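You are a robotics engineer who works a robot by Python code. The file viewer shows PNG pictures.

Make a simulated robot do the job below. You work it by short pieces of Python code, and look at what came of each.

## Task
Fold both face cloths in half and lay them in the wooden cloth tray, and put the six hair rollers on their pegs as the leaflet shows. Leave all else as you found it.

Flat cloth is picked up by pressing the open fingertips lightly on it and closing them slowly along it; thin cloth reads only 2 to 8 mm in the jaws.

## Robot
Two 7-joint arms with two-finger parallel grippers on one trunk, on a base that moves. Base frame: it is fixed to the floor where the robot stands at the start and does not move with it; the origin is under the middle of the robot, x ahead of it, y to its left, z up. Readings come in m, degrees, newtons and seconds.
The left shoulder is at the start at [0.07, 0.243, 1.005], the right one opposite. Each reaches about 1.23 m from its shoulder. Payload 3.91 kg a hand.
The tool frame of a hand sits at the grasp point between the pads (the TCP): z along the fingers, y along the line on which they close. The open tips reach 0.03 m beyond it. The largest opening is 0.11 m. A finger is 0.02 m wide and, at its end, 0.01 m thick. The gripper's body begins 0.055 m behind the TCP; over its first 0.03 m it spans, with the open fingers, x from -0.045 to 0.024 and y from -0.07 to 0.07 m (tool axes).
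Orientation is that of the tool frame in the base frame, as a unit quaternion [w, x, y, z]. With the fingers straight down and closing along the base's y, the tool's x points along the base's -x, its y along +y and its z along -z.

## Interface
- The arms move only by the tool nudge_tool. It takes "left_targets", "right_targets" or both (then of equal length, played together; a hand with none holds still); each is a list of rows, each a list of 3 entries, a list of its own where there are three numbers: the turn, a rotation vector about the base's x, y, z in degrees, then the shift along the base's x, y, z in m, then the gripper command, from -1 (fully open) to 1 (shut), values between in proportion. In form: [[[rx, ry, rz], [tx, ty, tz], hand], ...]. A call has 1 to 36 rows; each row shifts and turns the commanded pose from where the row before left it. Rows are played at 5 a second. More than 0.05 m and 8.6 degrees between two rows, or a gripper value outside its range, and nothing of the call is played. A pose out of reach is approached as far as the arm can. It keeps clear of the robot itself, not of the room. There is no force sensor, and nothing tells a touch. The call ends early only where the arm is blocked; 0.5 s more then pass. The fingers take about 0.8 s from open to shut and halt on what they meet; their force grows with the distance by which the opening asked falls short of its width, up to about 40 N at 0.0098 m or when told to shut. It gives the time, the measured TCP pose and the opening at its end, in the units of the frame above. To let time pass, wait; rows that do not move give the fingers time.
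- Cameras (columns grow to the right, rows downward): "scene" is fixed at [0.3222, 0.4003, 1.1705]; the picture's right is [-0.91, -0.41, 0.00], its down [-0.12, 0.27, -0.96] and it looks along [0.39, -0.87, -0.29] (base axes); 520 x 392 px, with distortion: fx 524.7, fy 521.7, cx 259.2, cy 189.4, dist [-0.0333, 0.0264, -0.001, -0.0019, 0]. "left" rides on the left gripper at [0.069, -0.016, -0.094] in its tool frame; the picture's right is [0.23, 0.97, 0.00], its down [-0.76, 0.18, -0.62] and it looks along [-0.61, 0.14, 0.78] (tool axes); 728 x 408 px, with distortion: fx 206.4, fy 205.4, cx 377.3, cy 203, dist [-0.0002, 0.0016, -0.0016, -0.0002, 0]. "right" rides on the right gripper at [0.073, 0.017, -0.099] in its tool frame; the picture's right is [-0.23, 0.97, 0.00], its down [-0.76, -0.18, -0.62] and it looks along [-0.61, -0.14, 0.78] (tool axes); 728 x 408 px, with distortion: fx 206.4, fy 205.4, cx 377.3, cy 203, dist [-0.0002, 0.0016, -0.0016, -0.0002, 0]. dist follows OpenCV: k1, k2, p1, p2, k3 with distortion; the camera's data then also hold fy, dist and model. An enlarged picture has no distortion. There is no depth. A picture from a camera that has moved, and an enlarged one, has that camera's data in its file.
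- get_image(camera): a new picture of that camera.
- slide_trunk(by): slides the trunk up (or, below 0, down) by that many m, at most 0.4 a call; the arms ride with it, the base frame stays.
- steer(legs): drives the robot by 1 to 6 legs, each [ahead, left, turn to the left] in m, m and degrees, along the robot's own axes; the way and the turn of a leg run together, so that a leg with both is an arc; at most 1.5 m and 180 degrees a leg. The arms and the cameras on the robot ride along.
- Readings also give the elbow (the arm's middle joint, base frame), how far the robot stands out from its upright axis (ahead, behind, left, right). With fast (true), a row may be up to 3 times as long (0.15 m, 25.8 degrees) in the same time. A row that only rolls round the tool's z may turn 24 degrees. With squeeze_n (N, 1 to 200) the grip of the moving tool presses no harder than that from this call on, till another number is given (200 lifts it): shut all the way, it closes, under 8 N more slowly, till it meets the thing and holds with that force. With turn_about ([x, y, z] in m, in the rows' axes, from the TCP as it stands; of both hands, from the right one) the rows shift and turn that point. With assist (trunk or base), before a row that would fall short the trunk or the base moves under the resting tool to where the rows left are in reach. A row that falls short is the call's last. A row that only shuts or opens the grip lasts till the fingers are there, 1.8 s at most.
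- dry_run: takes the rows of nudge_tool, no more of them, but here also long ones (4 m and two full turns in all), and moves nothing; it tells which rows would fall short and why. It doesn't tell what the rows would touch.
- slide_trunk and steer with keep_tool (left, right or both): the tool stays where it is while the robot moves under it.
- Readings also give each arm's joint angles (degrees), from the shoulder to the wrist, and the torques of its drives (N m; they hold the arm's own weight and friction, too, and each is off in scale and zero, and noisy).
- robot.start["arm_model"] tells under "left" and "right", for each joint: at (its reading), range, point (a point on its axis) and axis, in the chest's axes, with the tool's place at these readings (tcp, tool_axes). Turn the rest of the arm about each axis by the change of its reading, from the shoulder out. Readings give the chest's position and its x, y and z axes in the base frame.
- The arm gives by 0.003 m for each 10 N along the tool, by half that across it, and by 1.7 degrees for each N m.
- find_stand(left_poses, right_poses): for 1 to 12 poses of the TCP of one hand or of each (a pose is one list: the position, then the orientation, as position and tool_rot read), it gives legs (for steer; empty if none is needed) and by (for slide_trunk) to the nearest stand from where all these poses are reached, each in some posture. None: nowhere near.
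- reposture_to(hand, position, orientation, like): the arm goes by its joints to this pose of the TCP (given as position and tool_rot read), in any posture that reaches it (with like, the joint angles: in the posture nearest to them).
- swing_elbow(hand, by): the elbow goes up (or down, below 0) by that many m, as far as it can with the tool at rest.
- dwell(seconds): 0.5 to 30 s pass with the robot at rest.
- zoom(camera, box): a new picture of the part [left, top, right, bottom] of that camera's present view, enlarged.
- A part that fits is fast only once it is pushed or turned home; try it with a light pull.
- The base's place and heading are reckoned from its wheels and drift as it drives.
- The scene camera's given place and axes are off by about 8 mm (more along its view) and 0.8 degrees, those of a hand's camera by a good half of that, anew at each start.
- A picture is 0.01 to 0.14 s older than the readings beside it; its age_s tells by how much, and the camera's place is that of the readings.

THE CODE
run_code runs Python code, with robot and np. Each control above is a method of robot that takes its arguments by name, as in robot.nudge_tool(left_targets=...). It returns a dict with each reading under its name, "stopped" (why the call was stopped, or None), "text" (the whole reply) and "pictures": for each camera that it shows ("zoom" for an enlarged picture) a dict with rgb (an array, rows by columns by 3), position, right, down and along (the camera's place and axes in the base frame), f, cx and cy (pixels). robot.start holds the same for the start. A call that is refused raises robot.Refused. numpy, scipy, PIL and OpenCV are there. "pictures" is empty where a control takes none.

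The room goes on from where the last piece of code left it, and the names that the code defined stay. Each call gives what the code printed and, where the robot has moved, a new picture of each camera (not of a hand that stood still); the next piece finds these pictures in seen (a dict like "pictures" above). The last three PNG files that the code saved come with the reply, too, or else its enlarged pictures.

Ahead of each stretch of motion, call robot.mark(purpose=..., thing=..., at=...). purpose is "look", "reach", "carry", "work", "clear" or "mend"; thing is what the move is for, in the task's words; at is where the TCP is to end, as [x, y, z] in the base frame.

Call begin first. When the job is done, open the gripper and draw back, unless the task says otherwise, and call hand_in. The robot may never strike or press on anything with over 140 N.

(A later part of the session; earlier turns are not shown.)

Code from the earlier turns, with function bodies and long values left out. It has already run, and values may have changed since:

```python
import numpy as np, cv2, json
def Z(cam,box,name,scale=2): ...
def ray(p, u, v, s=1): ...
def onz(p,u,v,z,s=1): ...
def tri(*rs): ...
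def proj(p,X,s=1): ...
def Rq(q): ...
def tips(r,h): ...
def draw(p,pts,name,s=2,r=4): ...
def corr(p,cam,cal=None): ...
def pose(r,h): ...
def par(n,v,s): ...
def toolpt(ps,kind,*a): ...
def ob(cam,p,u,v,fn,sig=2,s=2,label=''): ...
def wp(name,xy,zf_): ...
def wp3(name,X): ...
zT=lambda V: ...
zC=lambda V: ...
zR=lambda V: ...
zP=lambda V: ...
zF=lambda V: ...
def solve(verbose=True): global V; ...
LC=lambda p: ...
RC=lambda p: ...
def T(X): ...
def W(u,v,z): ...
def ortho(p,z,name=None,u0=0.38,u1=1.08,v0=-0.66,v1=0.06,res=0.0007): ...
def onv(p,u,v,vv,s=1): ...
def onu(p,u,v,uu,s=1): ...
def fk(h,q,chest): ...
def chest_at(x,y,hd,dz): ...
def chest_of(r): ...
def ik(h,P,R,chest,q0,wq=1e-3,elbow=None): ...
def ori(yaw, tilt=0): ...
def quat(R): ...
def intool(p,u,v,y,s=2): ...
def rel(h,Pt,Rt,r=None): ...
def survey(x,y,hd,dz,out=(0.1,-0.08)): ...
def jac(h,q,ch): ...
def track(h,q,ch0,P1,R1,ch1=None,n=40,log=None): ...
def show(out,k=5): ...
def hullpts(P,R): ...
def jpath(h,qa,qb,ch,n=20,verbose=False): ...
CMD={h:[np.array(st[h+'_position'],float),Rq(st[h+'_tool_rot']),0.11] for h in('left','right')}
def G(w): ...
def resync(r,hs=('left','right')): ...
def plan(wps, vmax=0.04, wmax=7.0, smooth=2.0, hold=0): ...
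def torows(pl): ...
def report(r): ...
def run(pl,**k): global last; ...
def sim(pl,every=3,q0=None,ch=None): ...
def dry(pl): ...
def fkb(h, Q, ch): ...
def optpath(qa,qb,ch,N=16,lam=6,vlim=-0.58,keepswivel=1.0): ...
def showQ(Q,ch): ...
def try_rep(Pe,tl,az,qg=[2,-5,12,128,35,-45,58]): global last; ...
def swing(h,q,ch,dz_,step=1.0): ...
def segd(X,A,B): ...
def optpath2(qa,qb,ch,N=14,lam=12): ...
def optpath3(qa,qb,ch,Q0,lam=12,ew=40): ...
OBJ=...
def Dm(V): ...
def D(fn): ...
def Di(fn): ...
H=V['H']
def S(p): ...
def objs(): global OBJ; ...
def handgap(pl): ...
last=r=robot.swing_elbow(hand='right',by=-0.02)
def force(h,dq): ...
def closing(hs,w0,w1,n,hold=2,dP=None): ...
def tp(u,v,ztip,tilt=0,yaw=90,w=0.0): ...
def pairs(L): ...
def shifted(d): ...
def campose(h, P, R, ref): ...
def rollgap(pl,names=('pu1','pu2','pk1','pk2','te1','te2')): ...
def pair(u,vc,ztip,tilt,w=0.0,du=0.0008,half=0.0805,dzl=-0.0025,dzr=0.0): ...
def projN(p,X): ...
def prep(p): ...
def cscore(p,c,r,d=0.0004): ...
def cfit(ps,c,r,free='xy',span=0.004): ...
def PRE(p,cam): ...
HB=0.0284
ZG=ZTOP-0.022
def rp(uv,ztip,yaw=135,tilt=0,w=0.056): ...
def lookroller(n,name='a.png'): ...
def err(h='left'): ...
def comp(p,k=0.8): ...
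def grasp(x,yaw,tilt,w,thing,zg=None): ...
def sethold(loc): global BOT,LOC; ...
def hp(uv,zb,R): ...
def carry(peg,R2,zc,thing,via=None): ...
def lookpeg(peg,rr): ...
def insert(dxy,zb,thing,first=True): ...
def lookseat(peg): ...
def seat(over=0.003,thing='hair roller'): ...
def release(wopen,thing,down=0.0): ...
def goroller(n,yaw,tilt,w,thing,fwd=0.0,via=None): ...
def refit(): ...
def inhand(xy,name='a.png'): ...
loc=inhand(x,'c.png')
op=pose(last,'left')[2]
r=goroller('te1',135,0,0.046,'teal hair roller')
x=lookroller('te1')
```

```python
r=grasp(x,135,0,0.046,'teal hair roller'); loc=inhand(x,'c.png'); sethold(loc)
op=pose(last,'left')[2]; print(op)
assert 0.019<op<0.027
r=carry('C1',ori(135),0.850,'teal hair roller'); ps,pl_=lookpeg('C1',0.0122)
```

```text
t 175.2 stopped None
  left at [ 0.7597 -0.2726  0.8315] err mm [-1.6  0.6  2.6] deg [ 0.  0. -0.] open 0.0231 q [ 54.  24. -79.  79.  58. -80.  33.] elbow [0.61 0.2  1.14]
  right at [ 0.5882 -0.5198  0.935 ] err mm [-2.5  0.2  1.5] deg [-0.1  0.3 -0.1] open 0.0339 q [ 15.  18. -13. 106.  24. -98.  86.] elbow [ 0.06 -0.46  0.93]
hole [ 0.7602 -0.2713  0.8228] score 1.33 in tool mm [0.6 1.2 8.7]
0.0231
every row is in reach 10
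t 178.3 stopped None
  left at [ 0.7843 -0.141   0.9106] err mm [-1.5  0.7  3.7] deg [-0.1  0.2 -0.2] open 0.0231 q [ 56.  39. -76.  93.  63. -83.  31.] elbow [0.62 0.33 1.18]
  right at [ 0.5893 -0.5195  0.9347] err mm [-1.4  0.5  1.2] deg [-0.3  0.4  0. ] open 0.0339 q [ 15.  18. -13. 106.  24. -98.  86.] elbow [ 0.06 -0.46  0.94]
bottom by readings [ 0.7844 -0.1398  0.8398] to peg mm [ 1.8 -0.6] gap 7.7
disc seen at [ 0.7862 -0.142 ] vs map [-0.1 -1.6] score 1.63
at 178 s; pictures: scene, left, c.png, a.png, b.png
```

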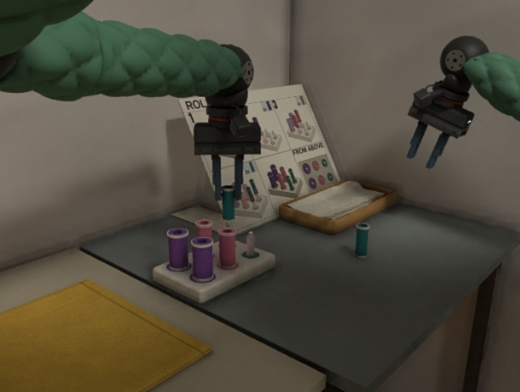

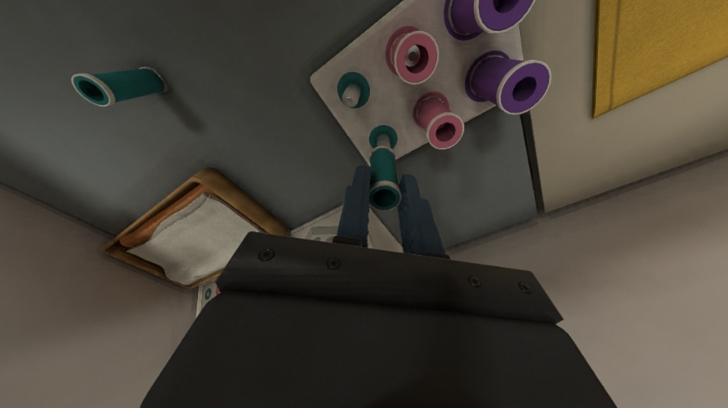

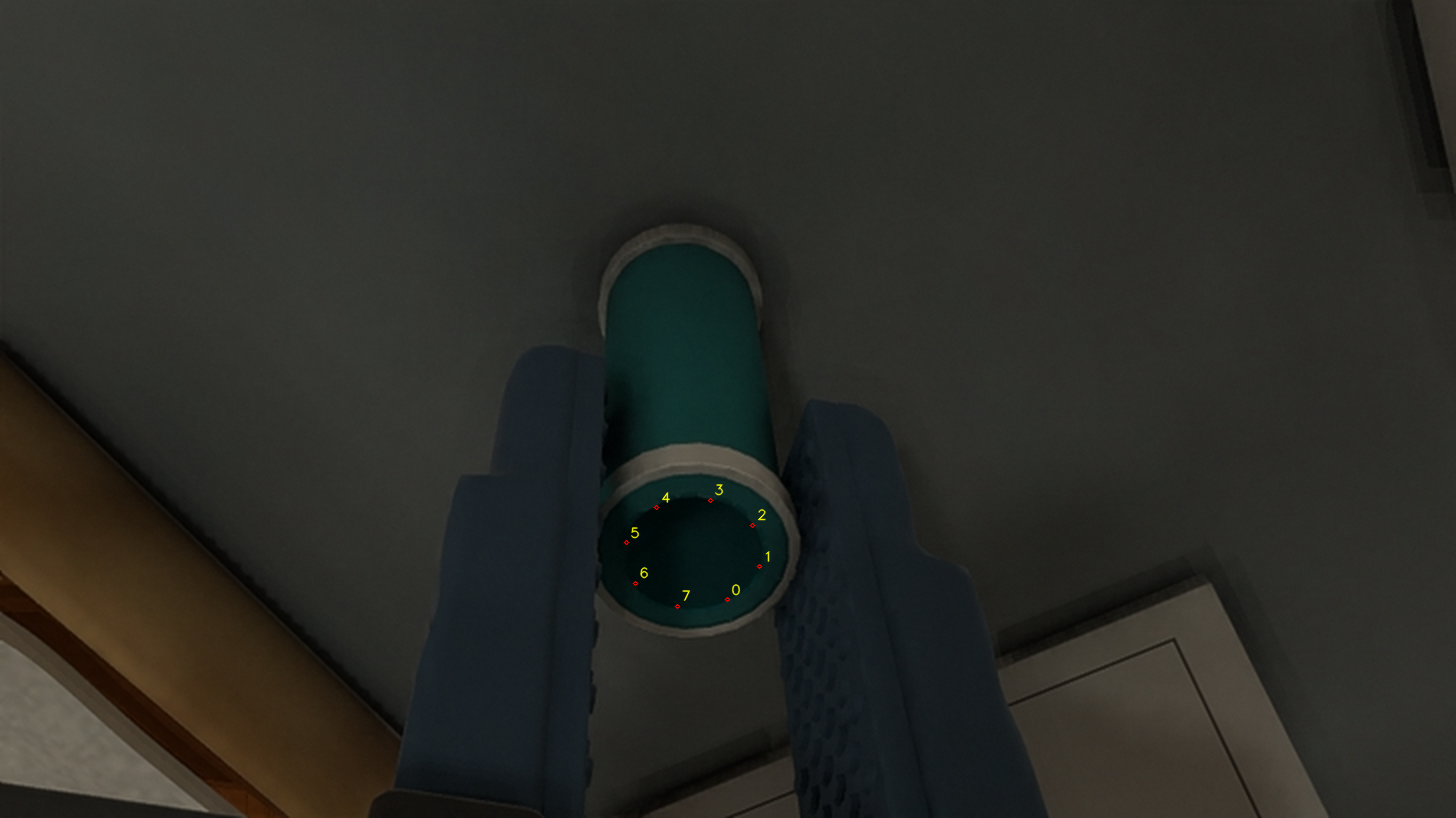

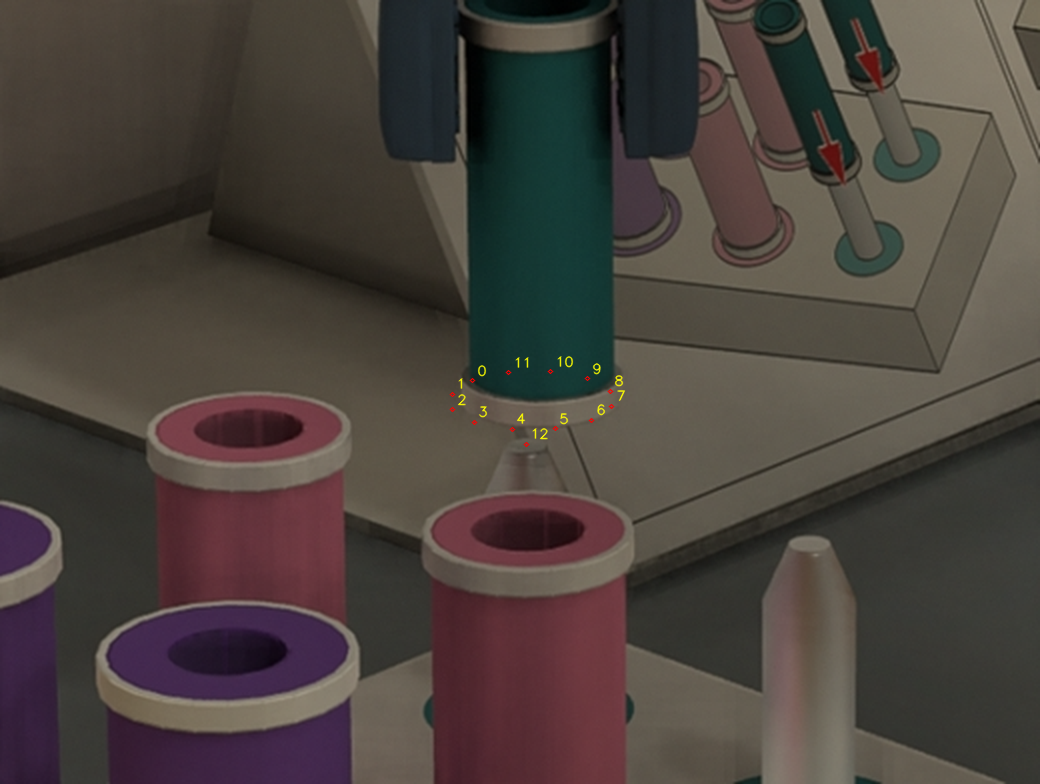

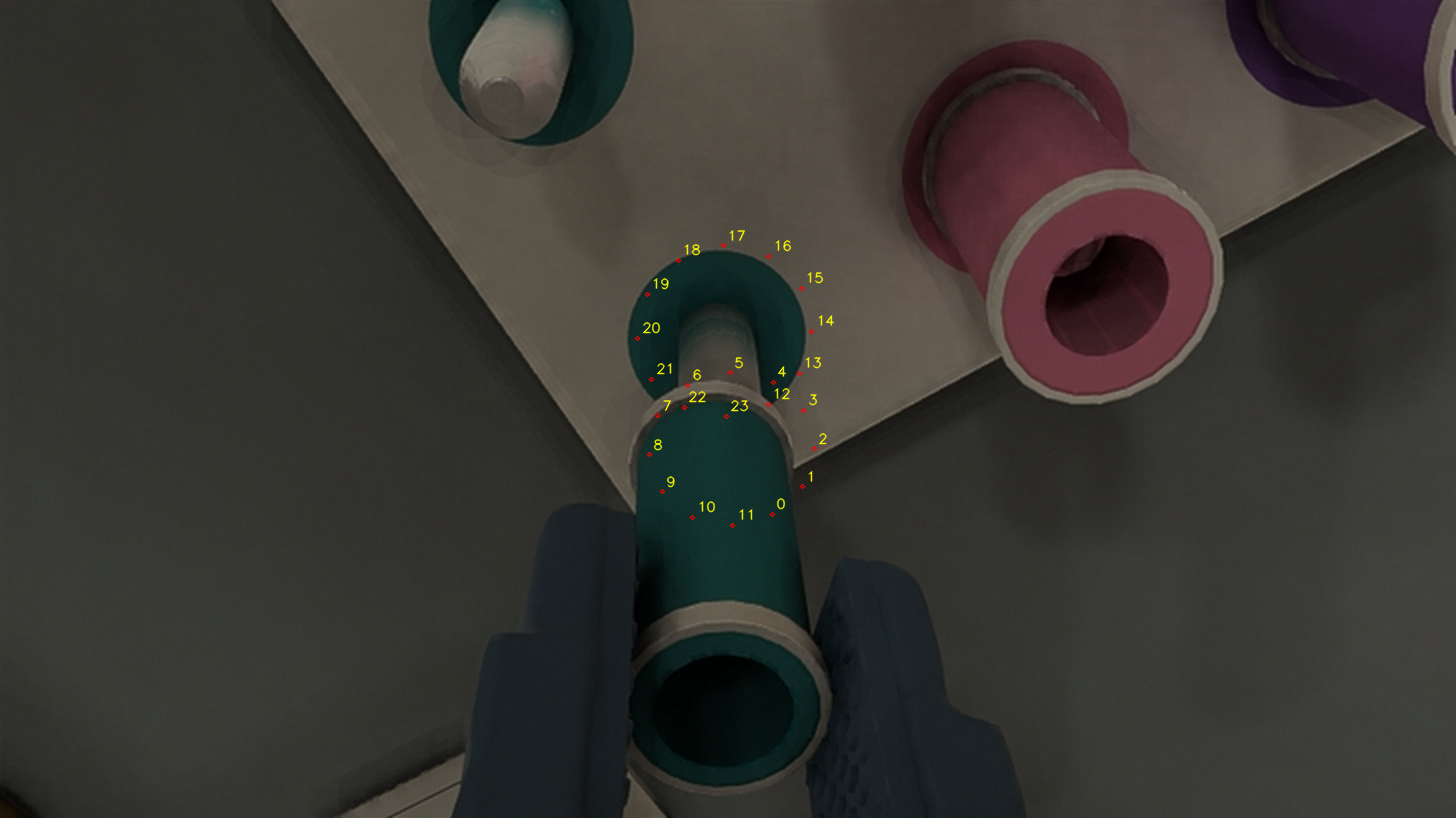

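```python
r=insert((0.0027,0.0008),H+HB-0.0015,'teal hair roller'); lookseat('C1'); Z('left',[320,100,450,230],'b.png')
```

```text
t 180.3 stopped None
  left at [ 0.7887 -0.1405  0.8586] err mm [0.2 0.3 3.9] deg [-0.7  0.2 -0.2] open 0.0231 q [ 54.  37. -77.  89.  61. -79.  29.] elbow [0.62 0.33 1.17]
  right at [ 0.589  -0.5195  0.9349] err mm [-1.7  0.5  1.4] deg [-0.3  0.3  0. ] open 0.0339 q [ 15.  18. -13. 106.  24. -98.  86.] elbow [ 0.06 -0.46  0.94]
bottom [ 0.7889 -0.1401  0.7878] above base mm -1.3 force [ 2.9 -1.7 -8.2]
at 180 s; pictures: scene, left, a.png, b.png
```

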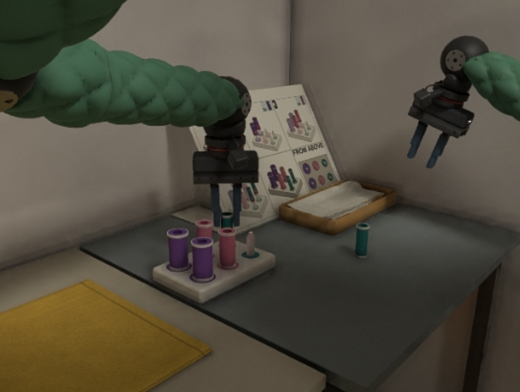

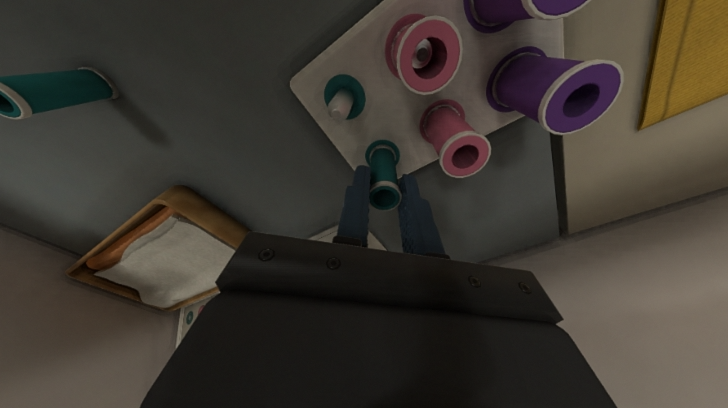

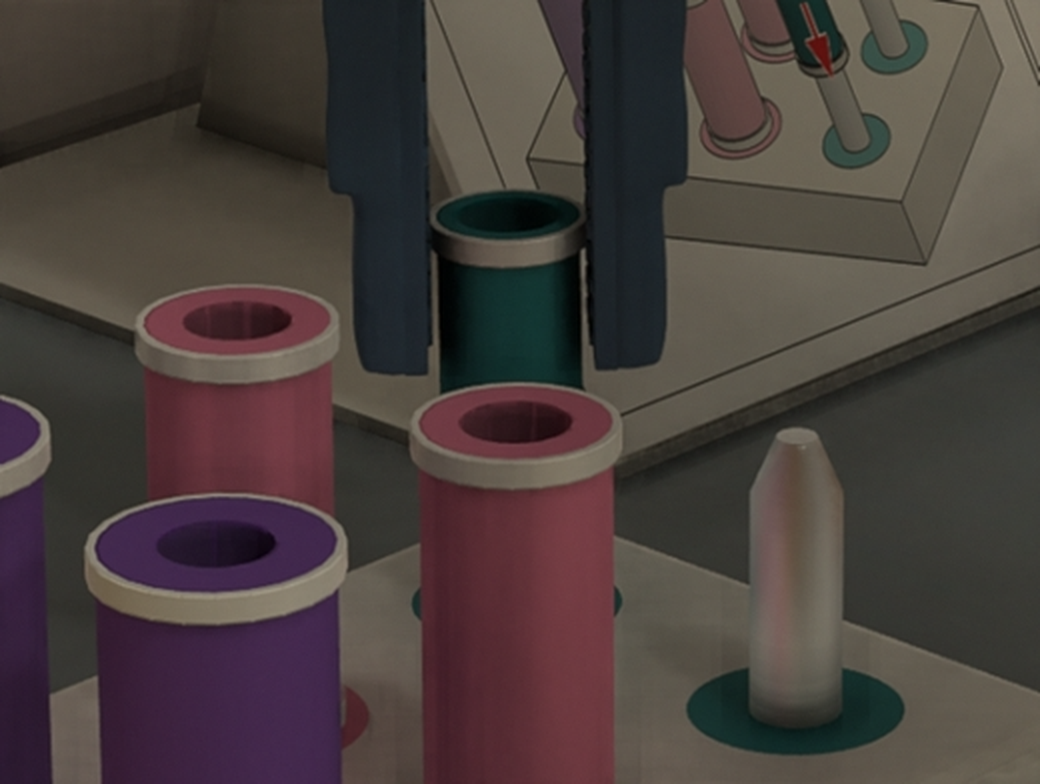

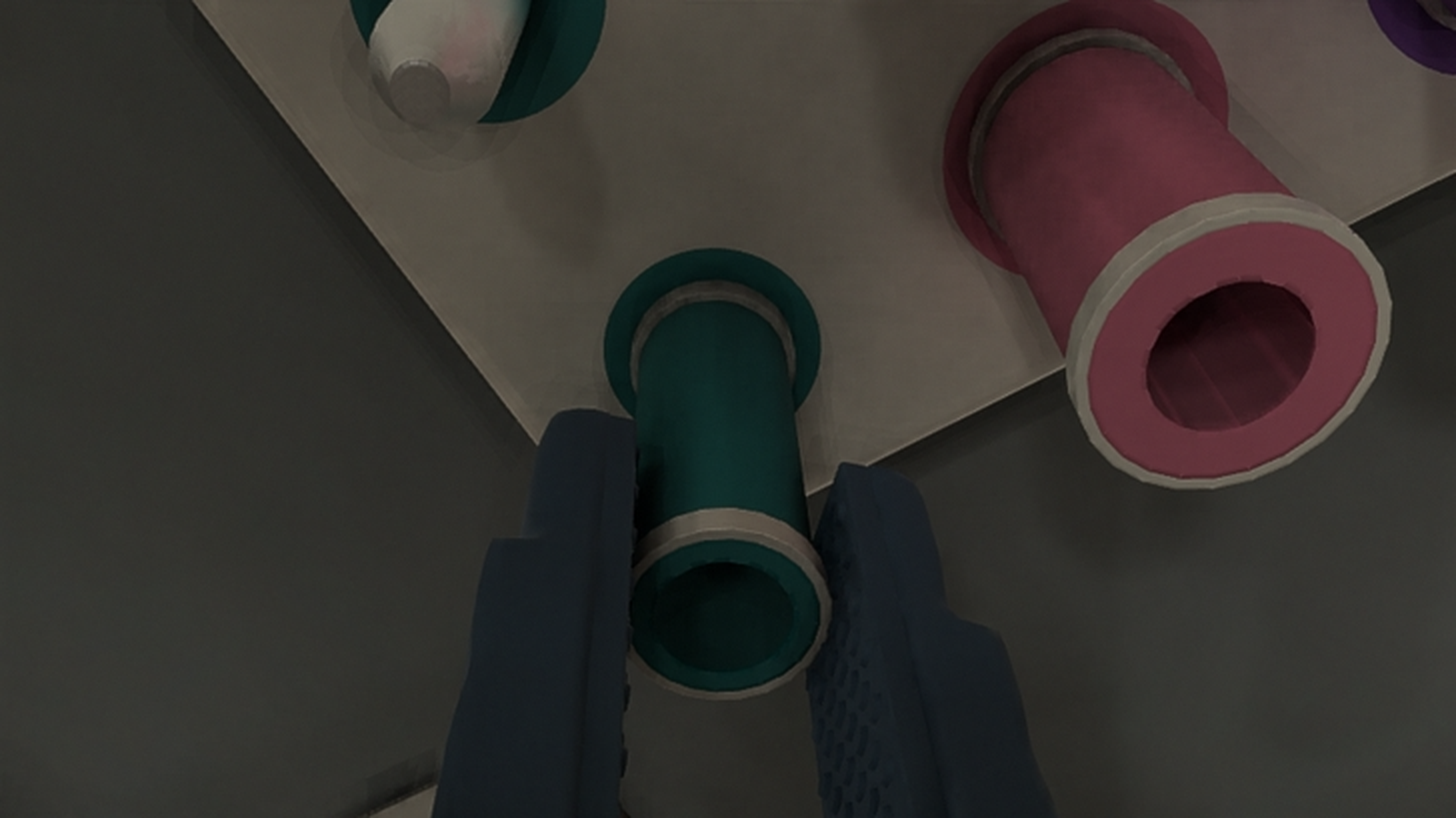

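```python
def handpts(P,R):
    pts=[]
    for z,x0,x1,y in ((-0.055,-0.045,0.024,0.07),(-0.085,-0.045,0.024,0.07),(-0.11,-0.05,0.10,0.075),(-0.16,-0.05,0.05,0.05),(-0.24,-0.05,0.05,0.05),(0.03,-0.01,0.01,0.04)):
        for xx in np.linspace(x0,x1,5):
            for yy in np.linspace(-y,y,7): pts.append(P+R@[xx,yy,z])
    return np.array(pts)
Pr,Rr,_=CMD['right']; A=handpts(Pr,Rr)
for z in (0.831,0.872,0.92):
    B=handpts(W(*OBJ['te2'][:2],z),ori(135))
    print(z,np.linalg.norm(A[:,None]-B[None],axis=2).min())
print(T(Rr[:,0]),T(Rr[:,1]),T(Rr[:,2]))
```

```text
0.831 0.03606502545621244
0.872 0.0382673424366344
0.92 0.02445991528652708
[-0.  1.  0.] [ 0.9511 -0.      0.309 ] [ 0.309  -0.     -0.9511]
at 180 s; pictures: none, as the robot has not moved
```

```python
for tgt in [(0.47,-0.52,0.96),(0.45,-0.53,0.96),(0.48,-0.53,1.0),(0.44,-0.52,0.94)]:
    pl=plan({'right':[(W(*tgt),Rr,0.08)]},vmax=0.03,smooth=1.5)
    print(tgt, robot.dry_run(**torows(pl))['text']); sim(pl,100)
    A=handpts(W(*tgt),Rr)
    print([round(np.linalg.norm(A[:,None]-handpts(W(*OBJ['te2'][:2],z),ori(135))[None],axis=2).min(),3) for z in (0.831,0.872,0.92)])
```

```text
(0.47, -0.52, 0.96) every row is in reach
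right 6 rows
   5 [ 0.47 -0.52  0.96] [   4.   23.   -6.  119.   28. -101.   86.] elbow [-0.04 -0.47  0.93] err 0.000
[np.float64(0.097), np.float64(0.098), np.float64(0.092)]
(0.45, -0.53, 0.96) every row is in reach
right 7 rows
   6 [ 0.45 -0.53  0.96] [   2.   24.   -5.  121.   29. -100.   85.] elbow [-0.06 -0.47  0.93] err 0.000
[np.float64(0.118), np.float64(0.119), np.float64(0.109)]
(0.48, -0.53, 1.0) every row is in reach
right 6 rows
   5 [ 0.48 -0.53  1.  ] [   8.   23.   -6.  120.   30. -105.   86.] elbow [-0.01 -0.48  0.94] err 0.000
[np.float64(0.112), np.float64(0.097), np.float64(0.101)]
(0.44, -0.52, 0.94) every row is in reach
right 7 rows
   6 [ 0.44 -0.52  0.94] [  0.  24.  -5. 121.  28. -98.  85.] elbow [-0.08 -0.46  0.93] err 0.000
[np.float64(0.117), np.float64(0.122), np.float64(0.099)]
at 180 s; pictures: scene
```

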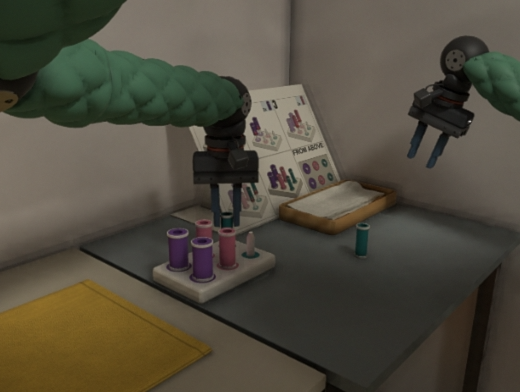

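```python
r=release(0.044,'teal hair roller')
P,R,w0=CMD['left']; tip=T(P+0.03*R[:,2]); t=OBJ['te2'][:2]; dv=(t-tip[:2])/np.linalg.norm(t-tip[:2]); zc=H+HB+V['hr']+0.02
R2=ori(135)
def at_(uv,z,R_,w_): return (W(uv[0],uv[1],z)-0.03*R_[:,2],R_,w_)
L=[at_(tip[:2],zc-0.008,R,w0),at_(tip[:2]+dv*0.015,zc+0.004,R,w0),at_(t-dv*0.02,zc-0.002,R2,0.046),at_(t,0.842,R2,0.046)]
pl=plan({'left':L},vmax=[0.018,0.025,0.04,0.02],wmax=7.5,smooth=1.6)
pr=plan({'right':[(W(0.48,-0.52,0.98),Rr,0.11)]},vmax=0.018,smooth=2.0)['right']
n=len(pl['left']); assert len(pr)<=n
pl['right']=pr+[pr[-1]]*(n-len(pr))
d=robot.dry_run(**torows(pl)); print(d['text'],n); assert d['text'].startswith('every')
sim(pl,100)
robot.mark(purpose='reach',thing='teal hair roller',at=pl['left'][-1][0].tolist())
r=run(pl)
x=lookroller('te2'); refit()
```

```text
t 181.3 stopped None
  left at [ 0.7882 -0.1404  0.8567] err mm [-0.3  0.5  2. ] deg [-0.2  0.1 -0.2] open 0.0439 q [ 54.  37. -78.  89.  61. -79.  29.] elbow [0.62 0.33 1.17]
  right at [ 0.589  -0.5194  0.935 ] err mm [-1.8  0.6  1.5] deg [-0.3  0.3  0. ] open 0.0339 q [ 15.  18. -13. 106.  24. -98.  86.] elbow [ 0.06 -0.46  0.93]
every row is in reach 12
left 12 rows
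   11 [ 0.611 -0.319  0.872] [ 53.  21. -81.  93.  55. -86.  48.] elbow [0.61 0.18 1.12] err 0.000
right 12 rows
   11 [ 0.48 -0.52  0.98] [   6.   22.   -6.  120.   28. -103.   87.] elbow [-0.02 -0.47  0.93] err 0.000
t 184.7 stopped None
  left at [ 0.6092 -0.3177  0.8729] err mm [-2.2  0.8  0.9] deg [ 0.1 -0.  -0.2] open 0.0452 q [ 53.  22. -81.  94.  55. -87.  49.] elbow [0.61 0.19 1.12]
  right at [ 0.4788 -0.5213  0.9792] err mm [-1.2 -1.3 -0.8] deg [ 0.3 -0.1 -0.1] open 0.1098 q [   6.   22.   -6.  121.   28. -103.   87.] elbow [-0.03 -0.47  0.93]
te2 hole at [ 0.6111 -0.3181] score 1.61 vs map [-0.3  0.5]
A1 [-1.1  0.2] 1.27; A2 [ 0.2 -0.5] 1.32; B1 [ 4.2 -0.3] 0.61; B2 [ 0.  -0.1] 1.01; C1 [-0.  0.] 0.7; C2 [ 0.1 -0.1] 1.41;
at 185 s; pictures: scene, right, left, a.png
```

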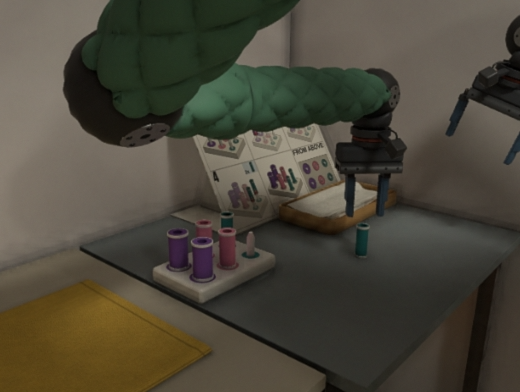

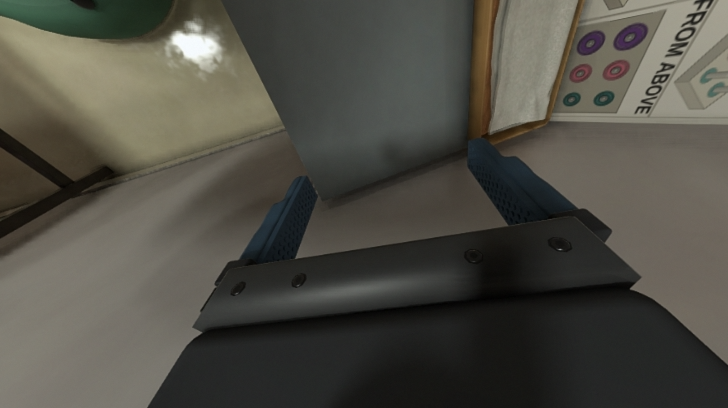

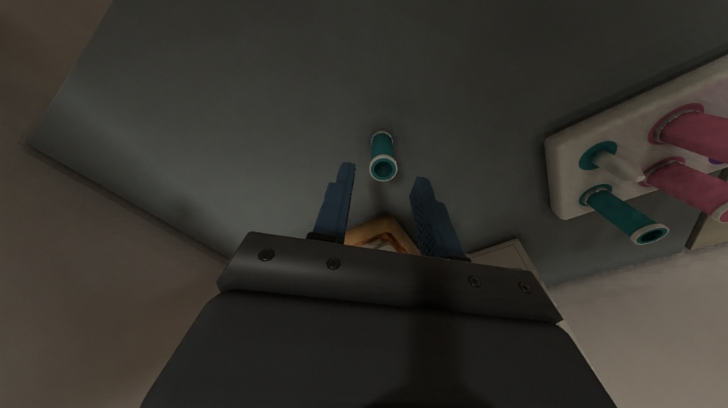

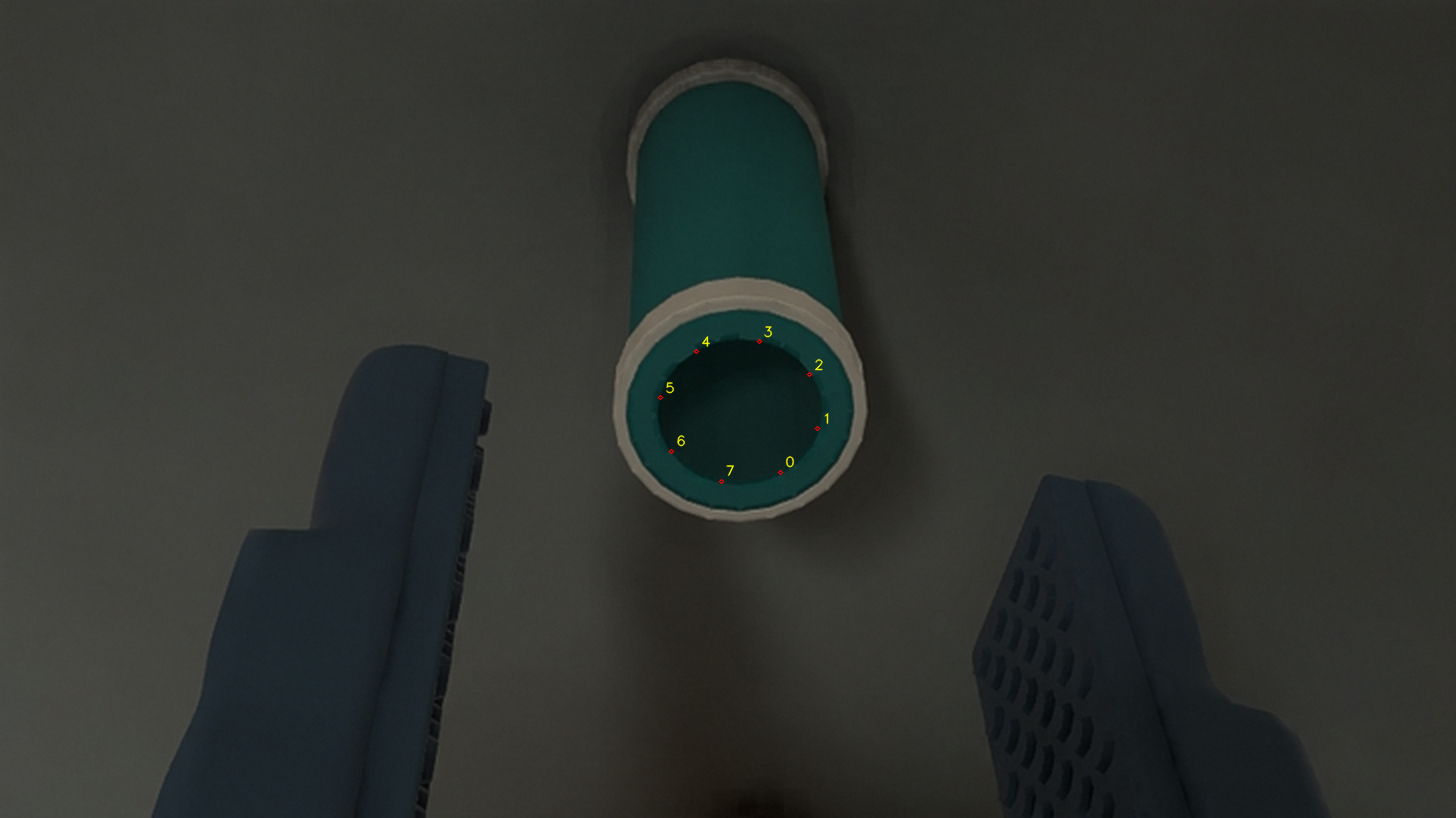

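```python
r=grasp(x,135,0,0.046,'teal hair roller'); loc=inhand(x,'c.png'); sethold(loc)
op=pose(last,'left')[2]; print(op)
assert 0.019<op<0.027
r=carry('C2',ori(135),0.850,'teal hair roller'); ps,pl_=lookpeg('C2',0.0122)
```

```text
t 188.5 stopped None
  left at [ 0.6118 -0.3167  0.831 ] err mm [-1.   2.   0.9] deg [-0.2  0.2 -0. ] open 0.0233 q [ 51.  21. -82.  91.  53. -83.  47.] elbow [0.6  0.18 1.11]
  right at [ 0.4788 -0.5215  0.9791] err mm [-1.2 -1.5 -0.9] deg [ 0.3 -0.1 -0.1] open 0.1098 q [   6.   22.   -6.  121.   28. -103.   87.] elbow [-0.03 -0.47  0.93]
hole [ 0.606  -0.3147  0.8228] score 1.20 in tool mm [ 5.6 -2.7  8.2]
0.0233
every row is in reach 12
t 192.5 stopped None
  left at [ 0.7327 -0.1406  0.9072] err mm [-2.2  1.3  0.8] deg [ 0.1 -0.   0.1] open 0.0233 q [ 54.  40. -77.  99.  61. -84.  36.] elbow [0.61 0.34 1.18]
  right at [ 0.4803 -0.5196  0.9794] err mm [ 0.3  0.4 -0.6] deg [ 0.2  0.2 -0.1] open 0.1098 q [   6.   22.   -6.  121.   28. -103.   87.] elbow [-0.03 -0.47  0.93]
bottom by readings [ 0.727  -0.1382  0.8369] to peg mm [ 2.2 -1.4] gap 4.8
disc seen at [ 0.7299 -0.14  ] vs map [ 0.6 -0.4] score 1.76
at 192 s; pictures: scene, left, c.png, a.png, b.png
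```

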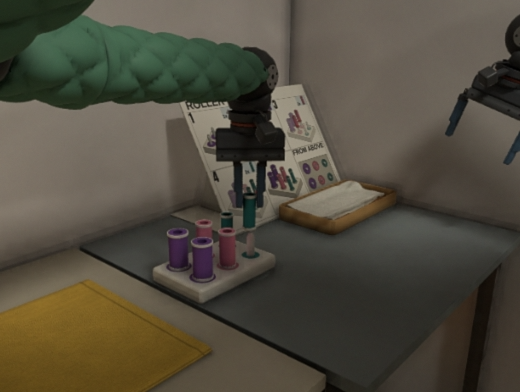

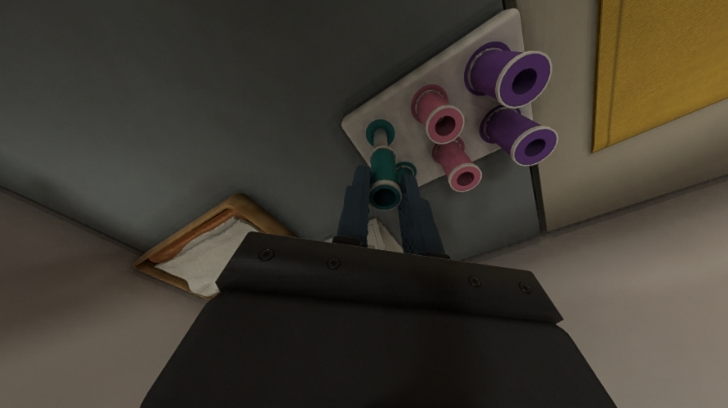

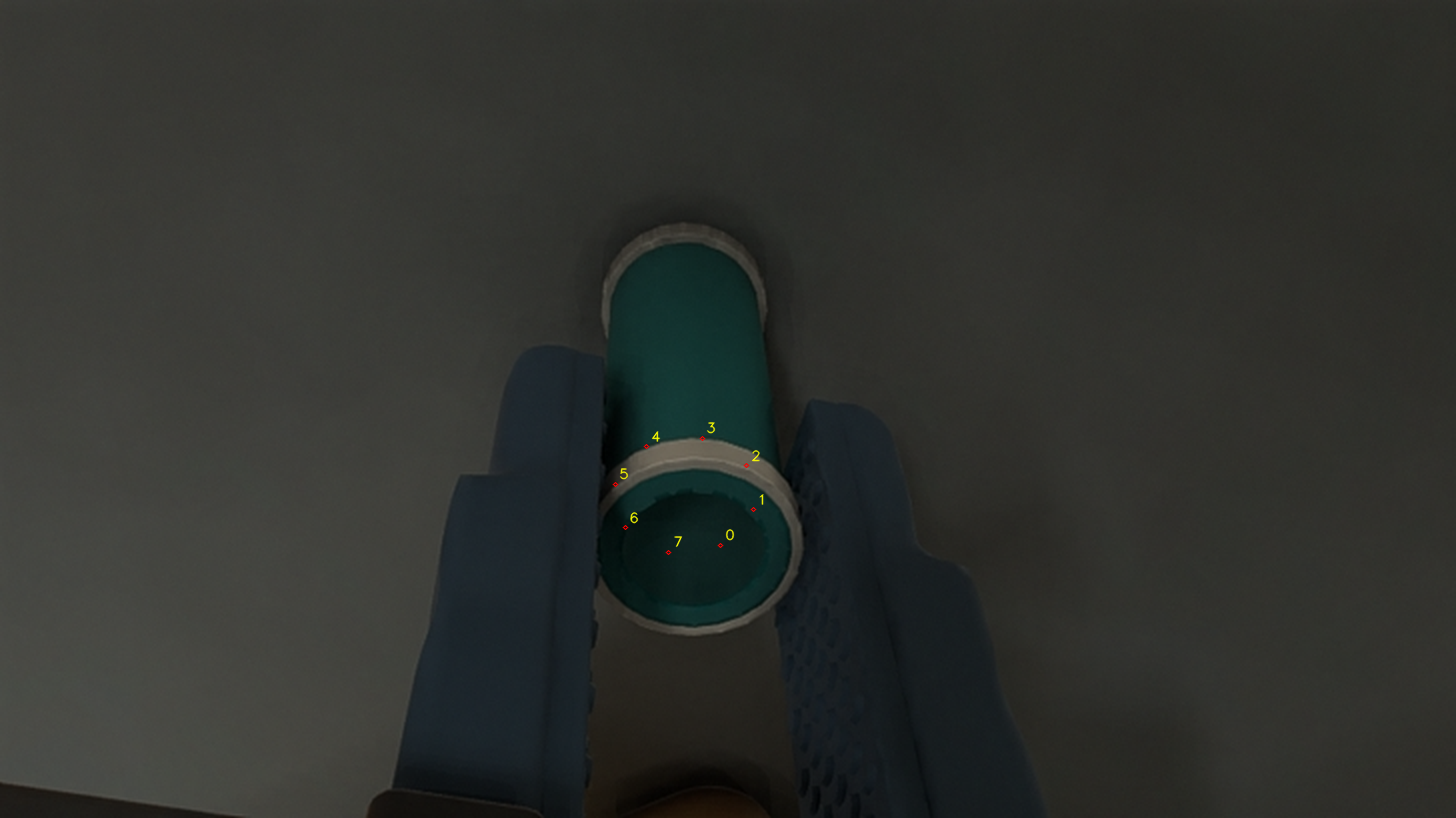

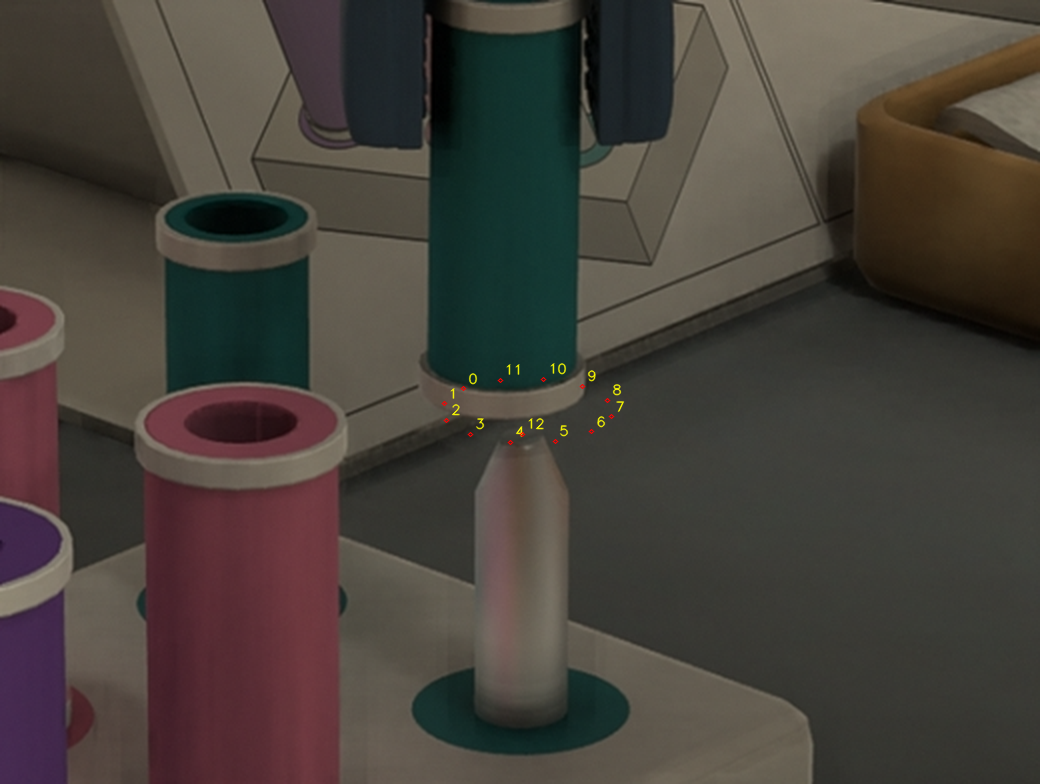

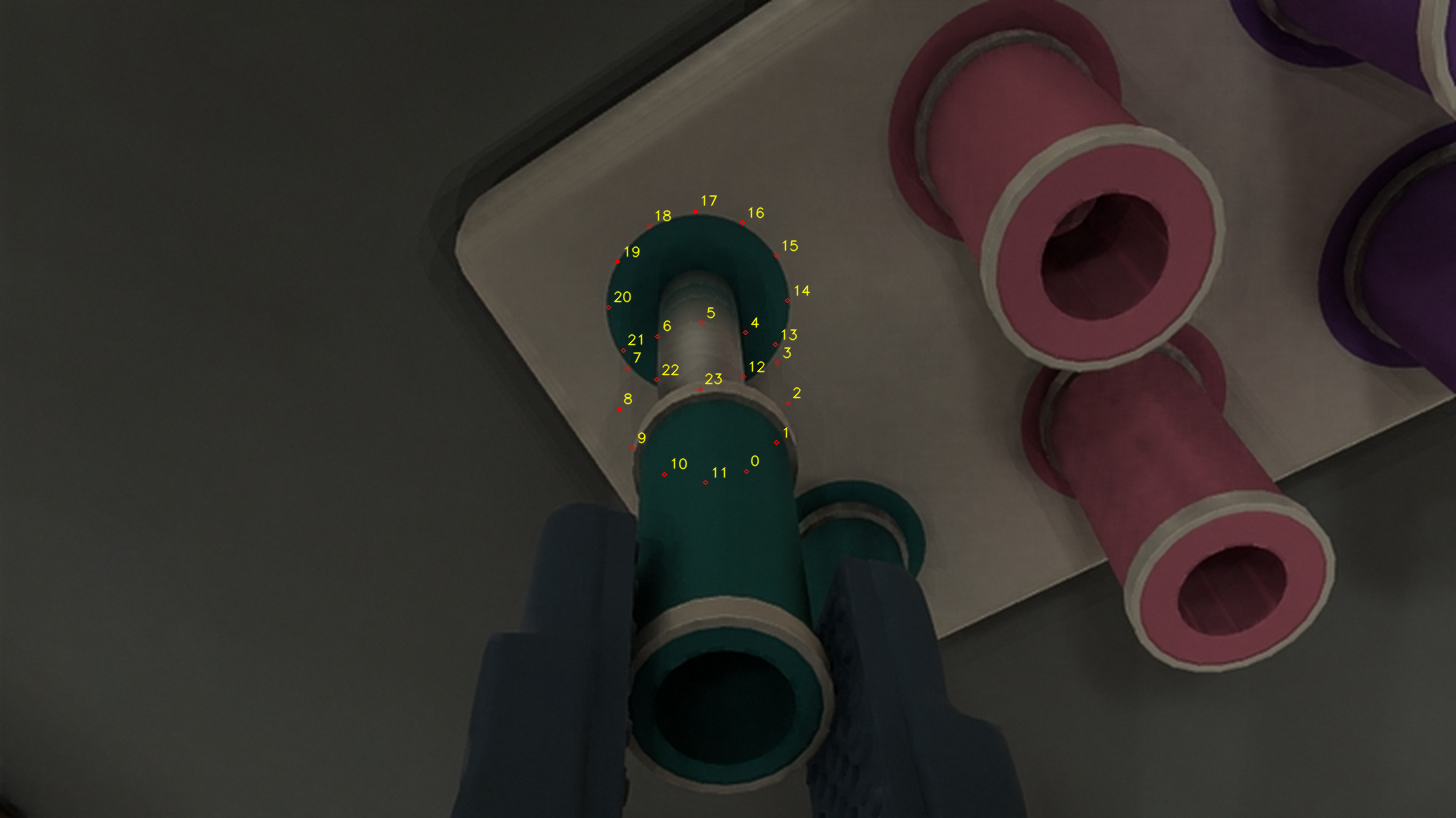

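```python
BOT=np.array([-0.0005,-0.0011,0.0706])
ps,pl_=lookpeg('C2',0.0122)
```

```text
bottom by readings [ 0.7323 -0.1416  0.8366] to peg mm [-3.1  1.9] gap 4.5
disc seen at [ 0.7299 -0.14  ] vs map [ 0.6 -0.4] score 1.76
at 192 s; pictures: a.png, b.png
```

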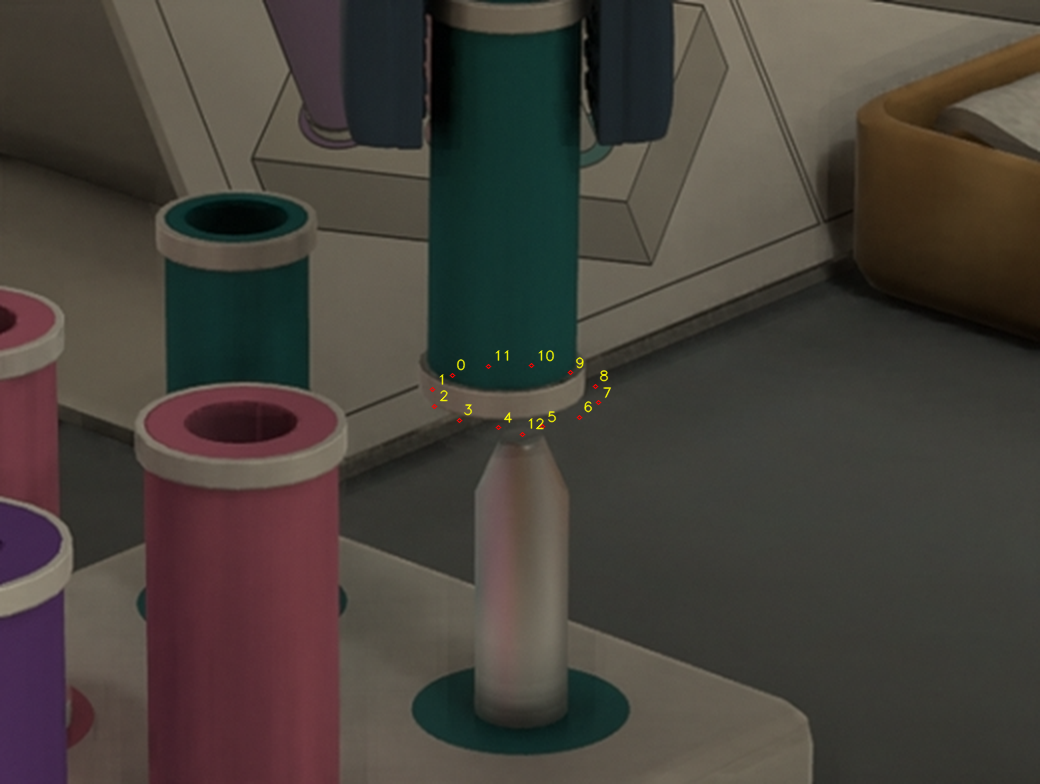

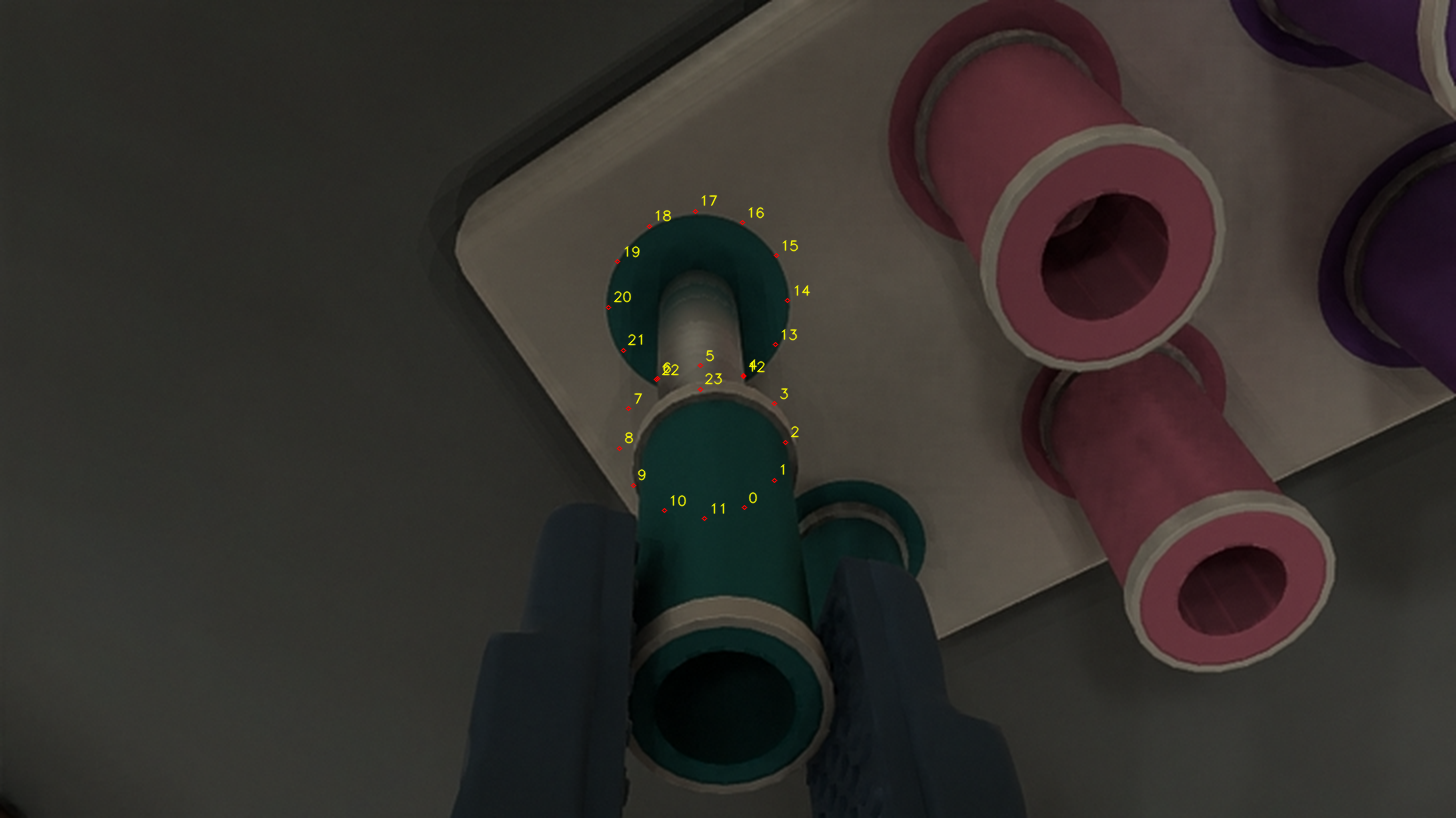

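```python
r=insert((-0.0053,0.0017),H+HB-0.0015,'teal hair roller'); lookseat('C2'); Z('left',[320,100,450,230],'b.png')
```

```text
t 194.6 stopped None
  left at [ 0.7294 -0.1393  0.86  ] err mm [-0.2  0.9  2.6] deg [-0.1  0.2  0.2] open 0.0233 q [ 51.  39. -78.  96.  59. -80.  35.] elbow [0.61 0.34 1.16]
  right at [ 0.4803 -0.5197  0.9793] err mm [ 0.3  0.3 -0.7] deg [ 0.2  0.2 -0.1] open 0.1098 q [   6.   22.   -6.  121.   28. -103.   87.] elbow [-0.03 -0.47  0.93]
bottom [ 0.7287 -0.1405  0.7894] above base mm 0.3 force [-2.9  2.3  0.9]
at 195 s; pictures: scene, left, a.png, b.png
```

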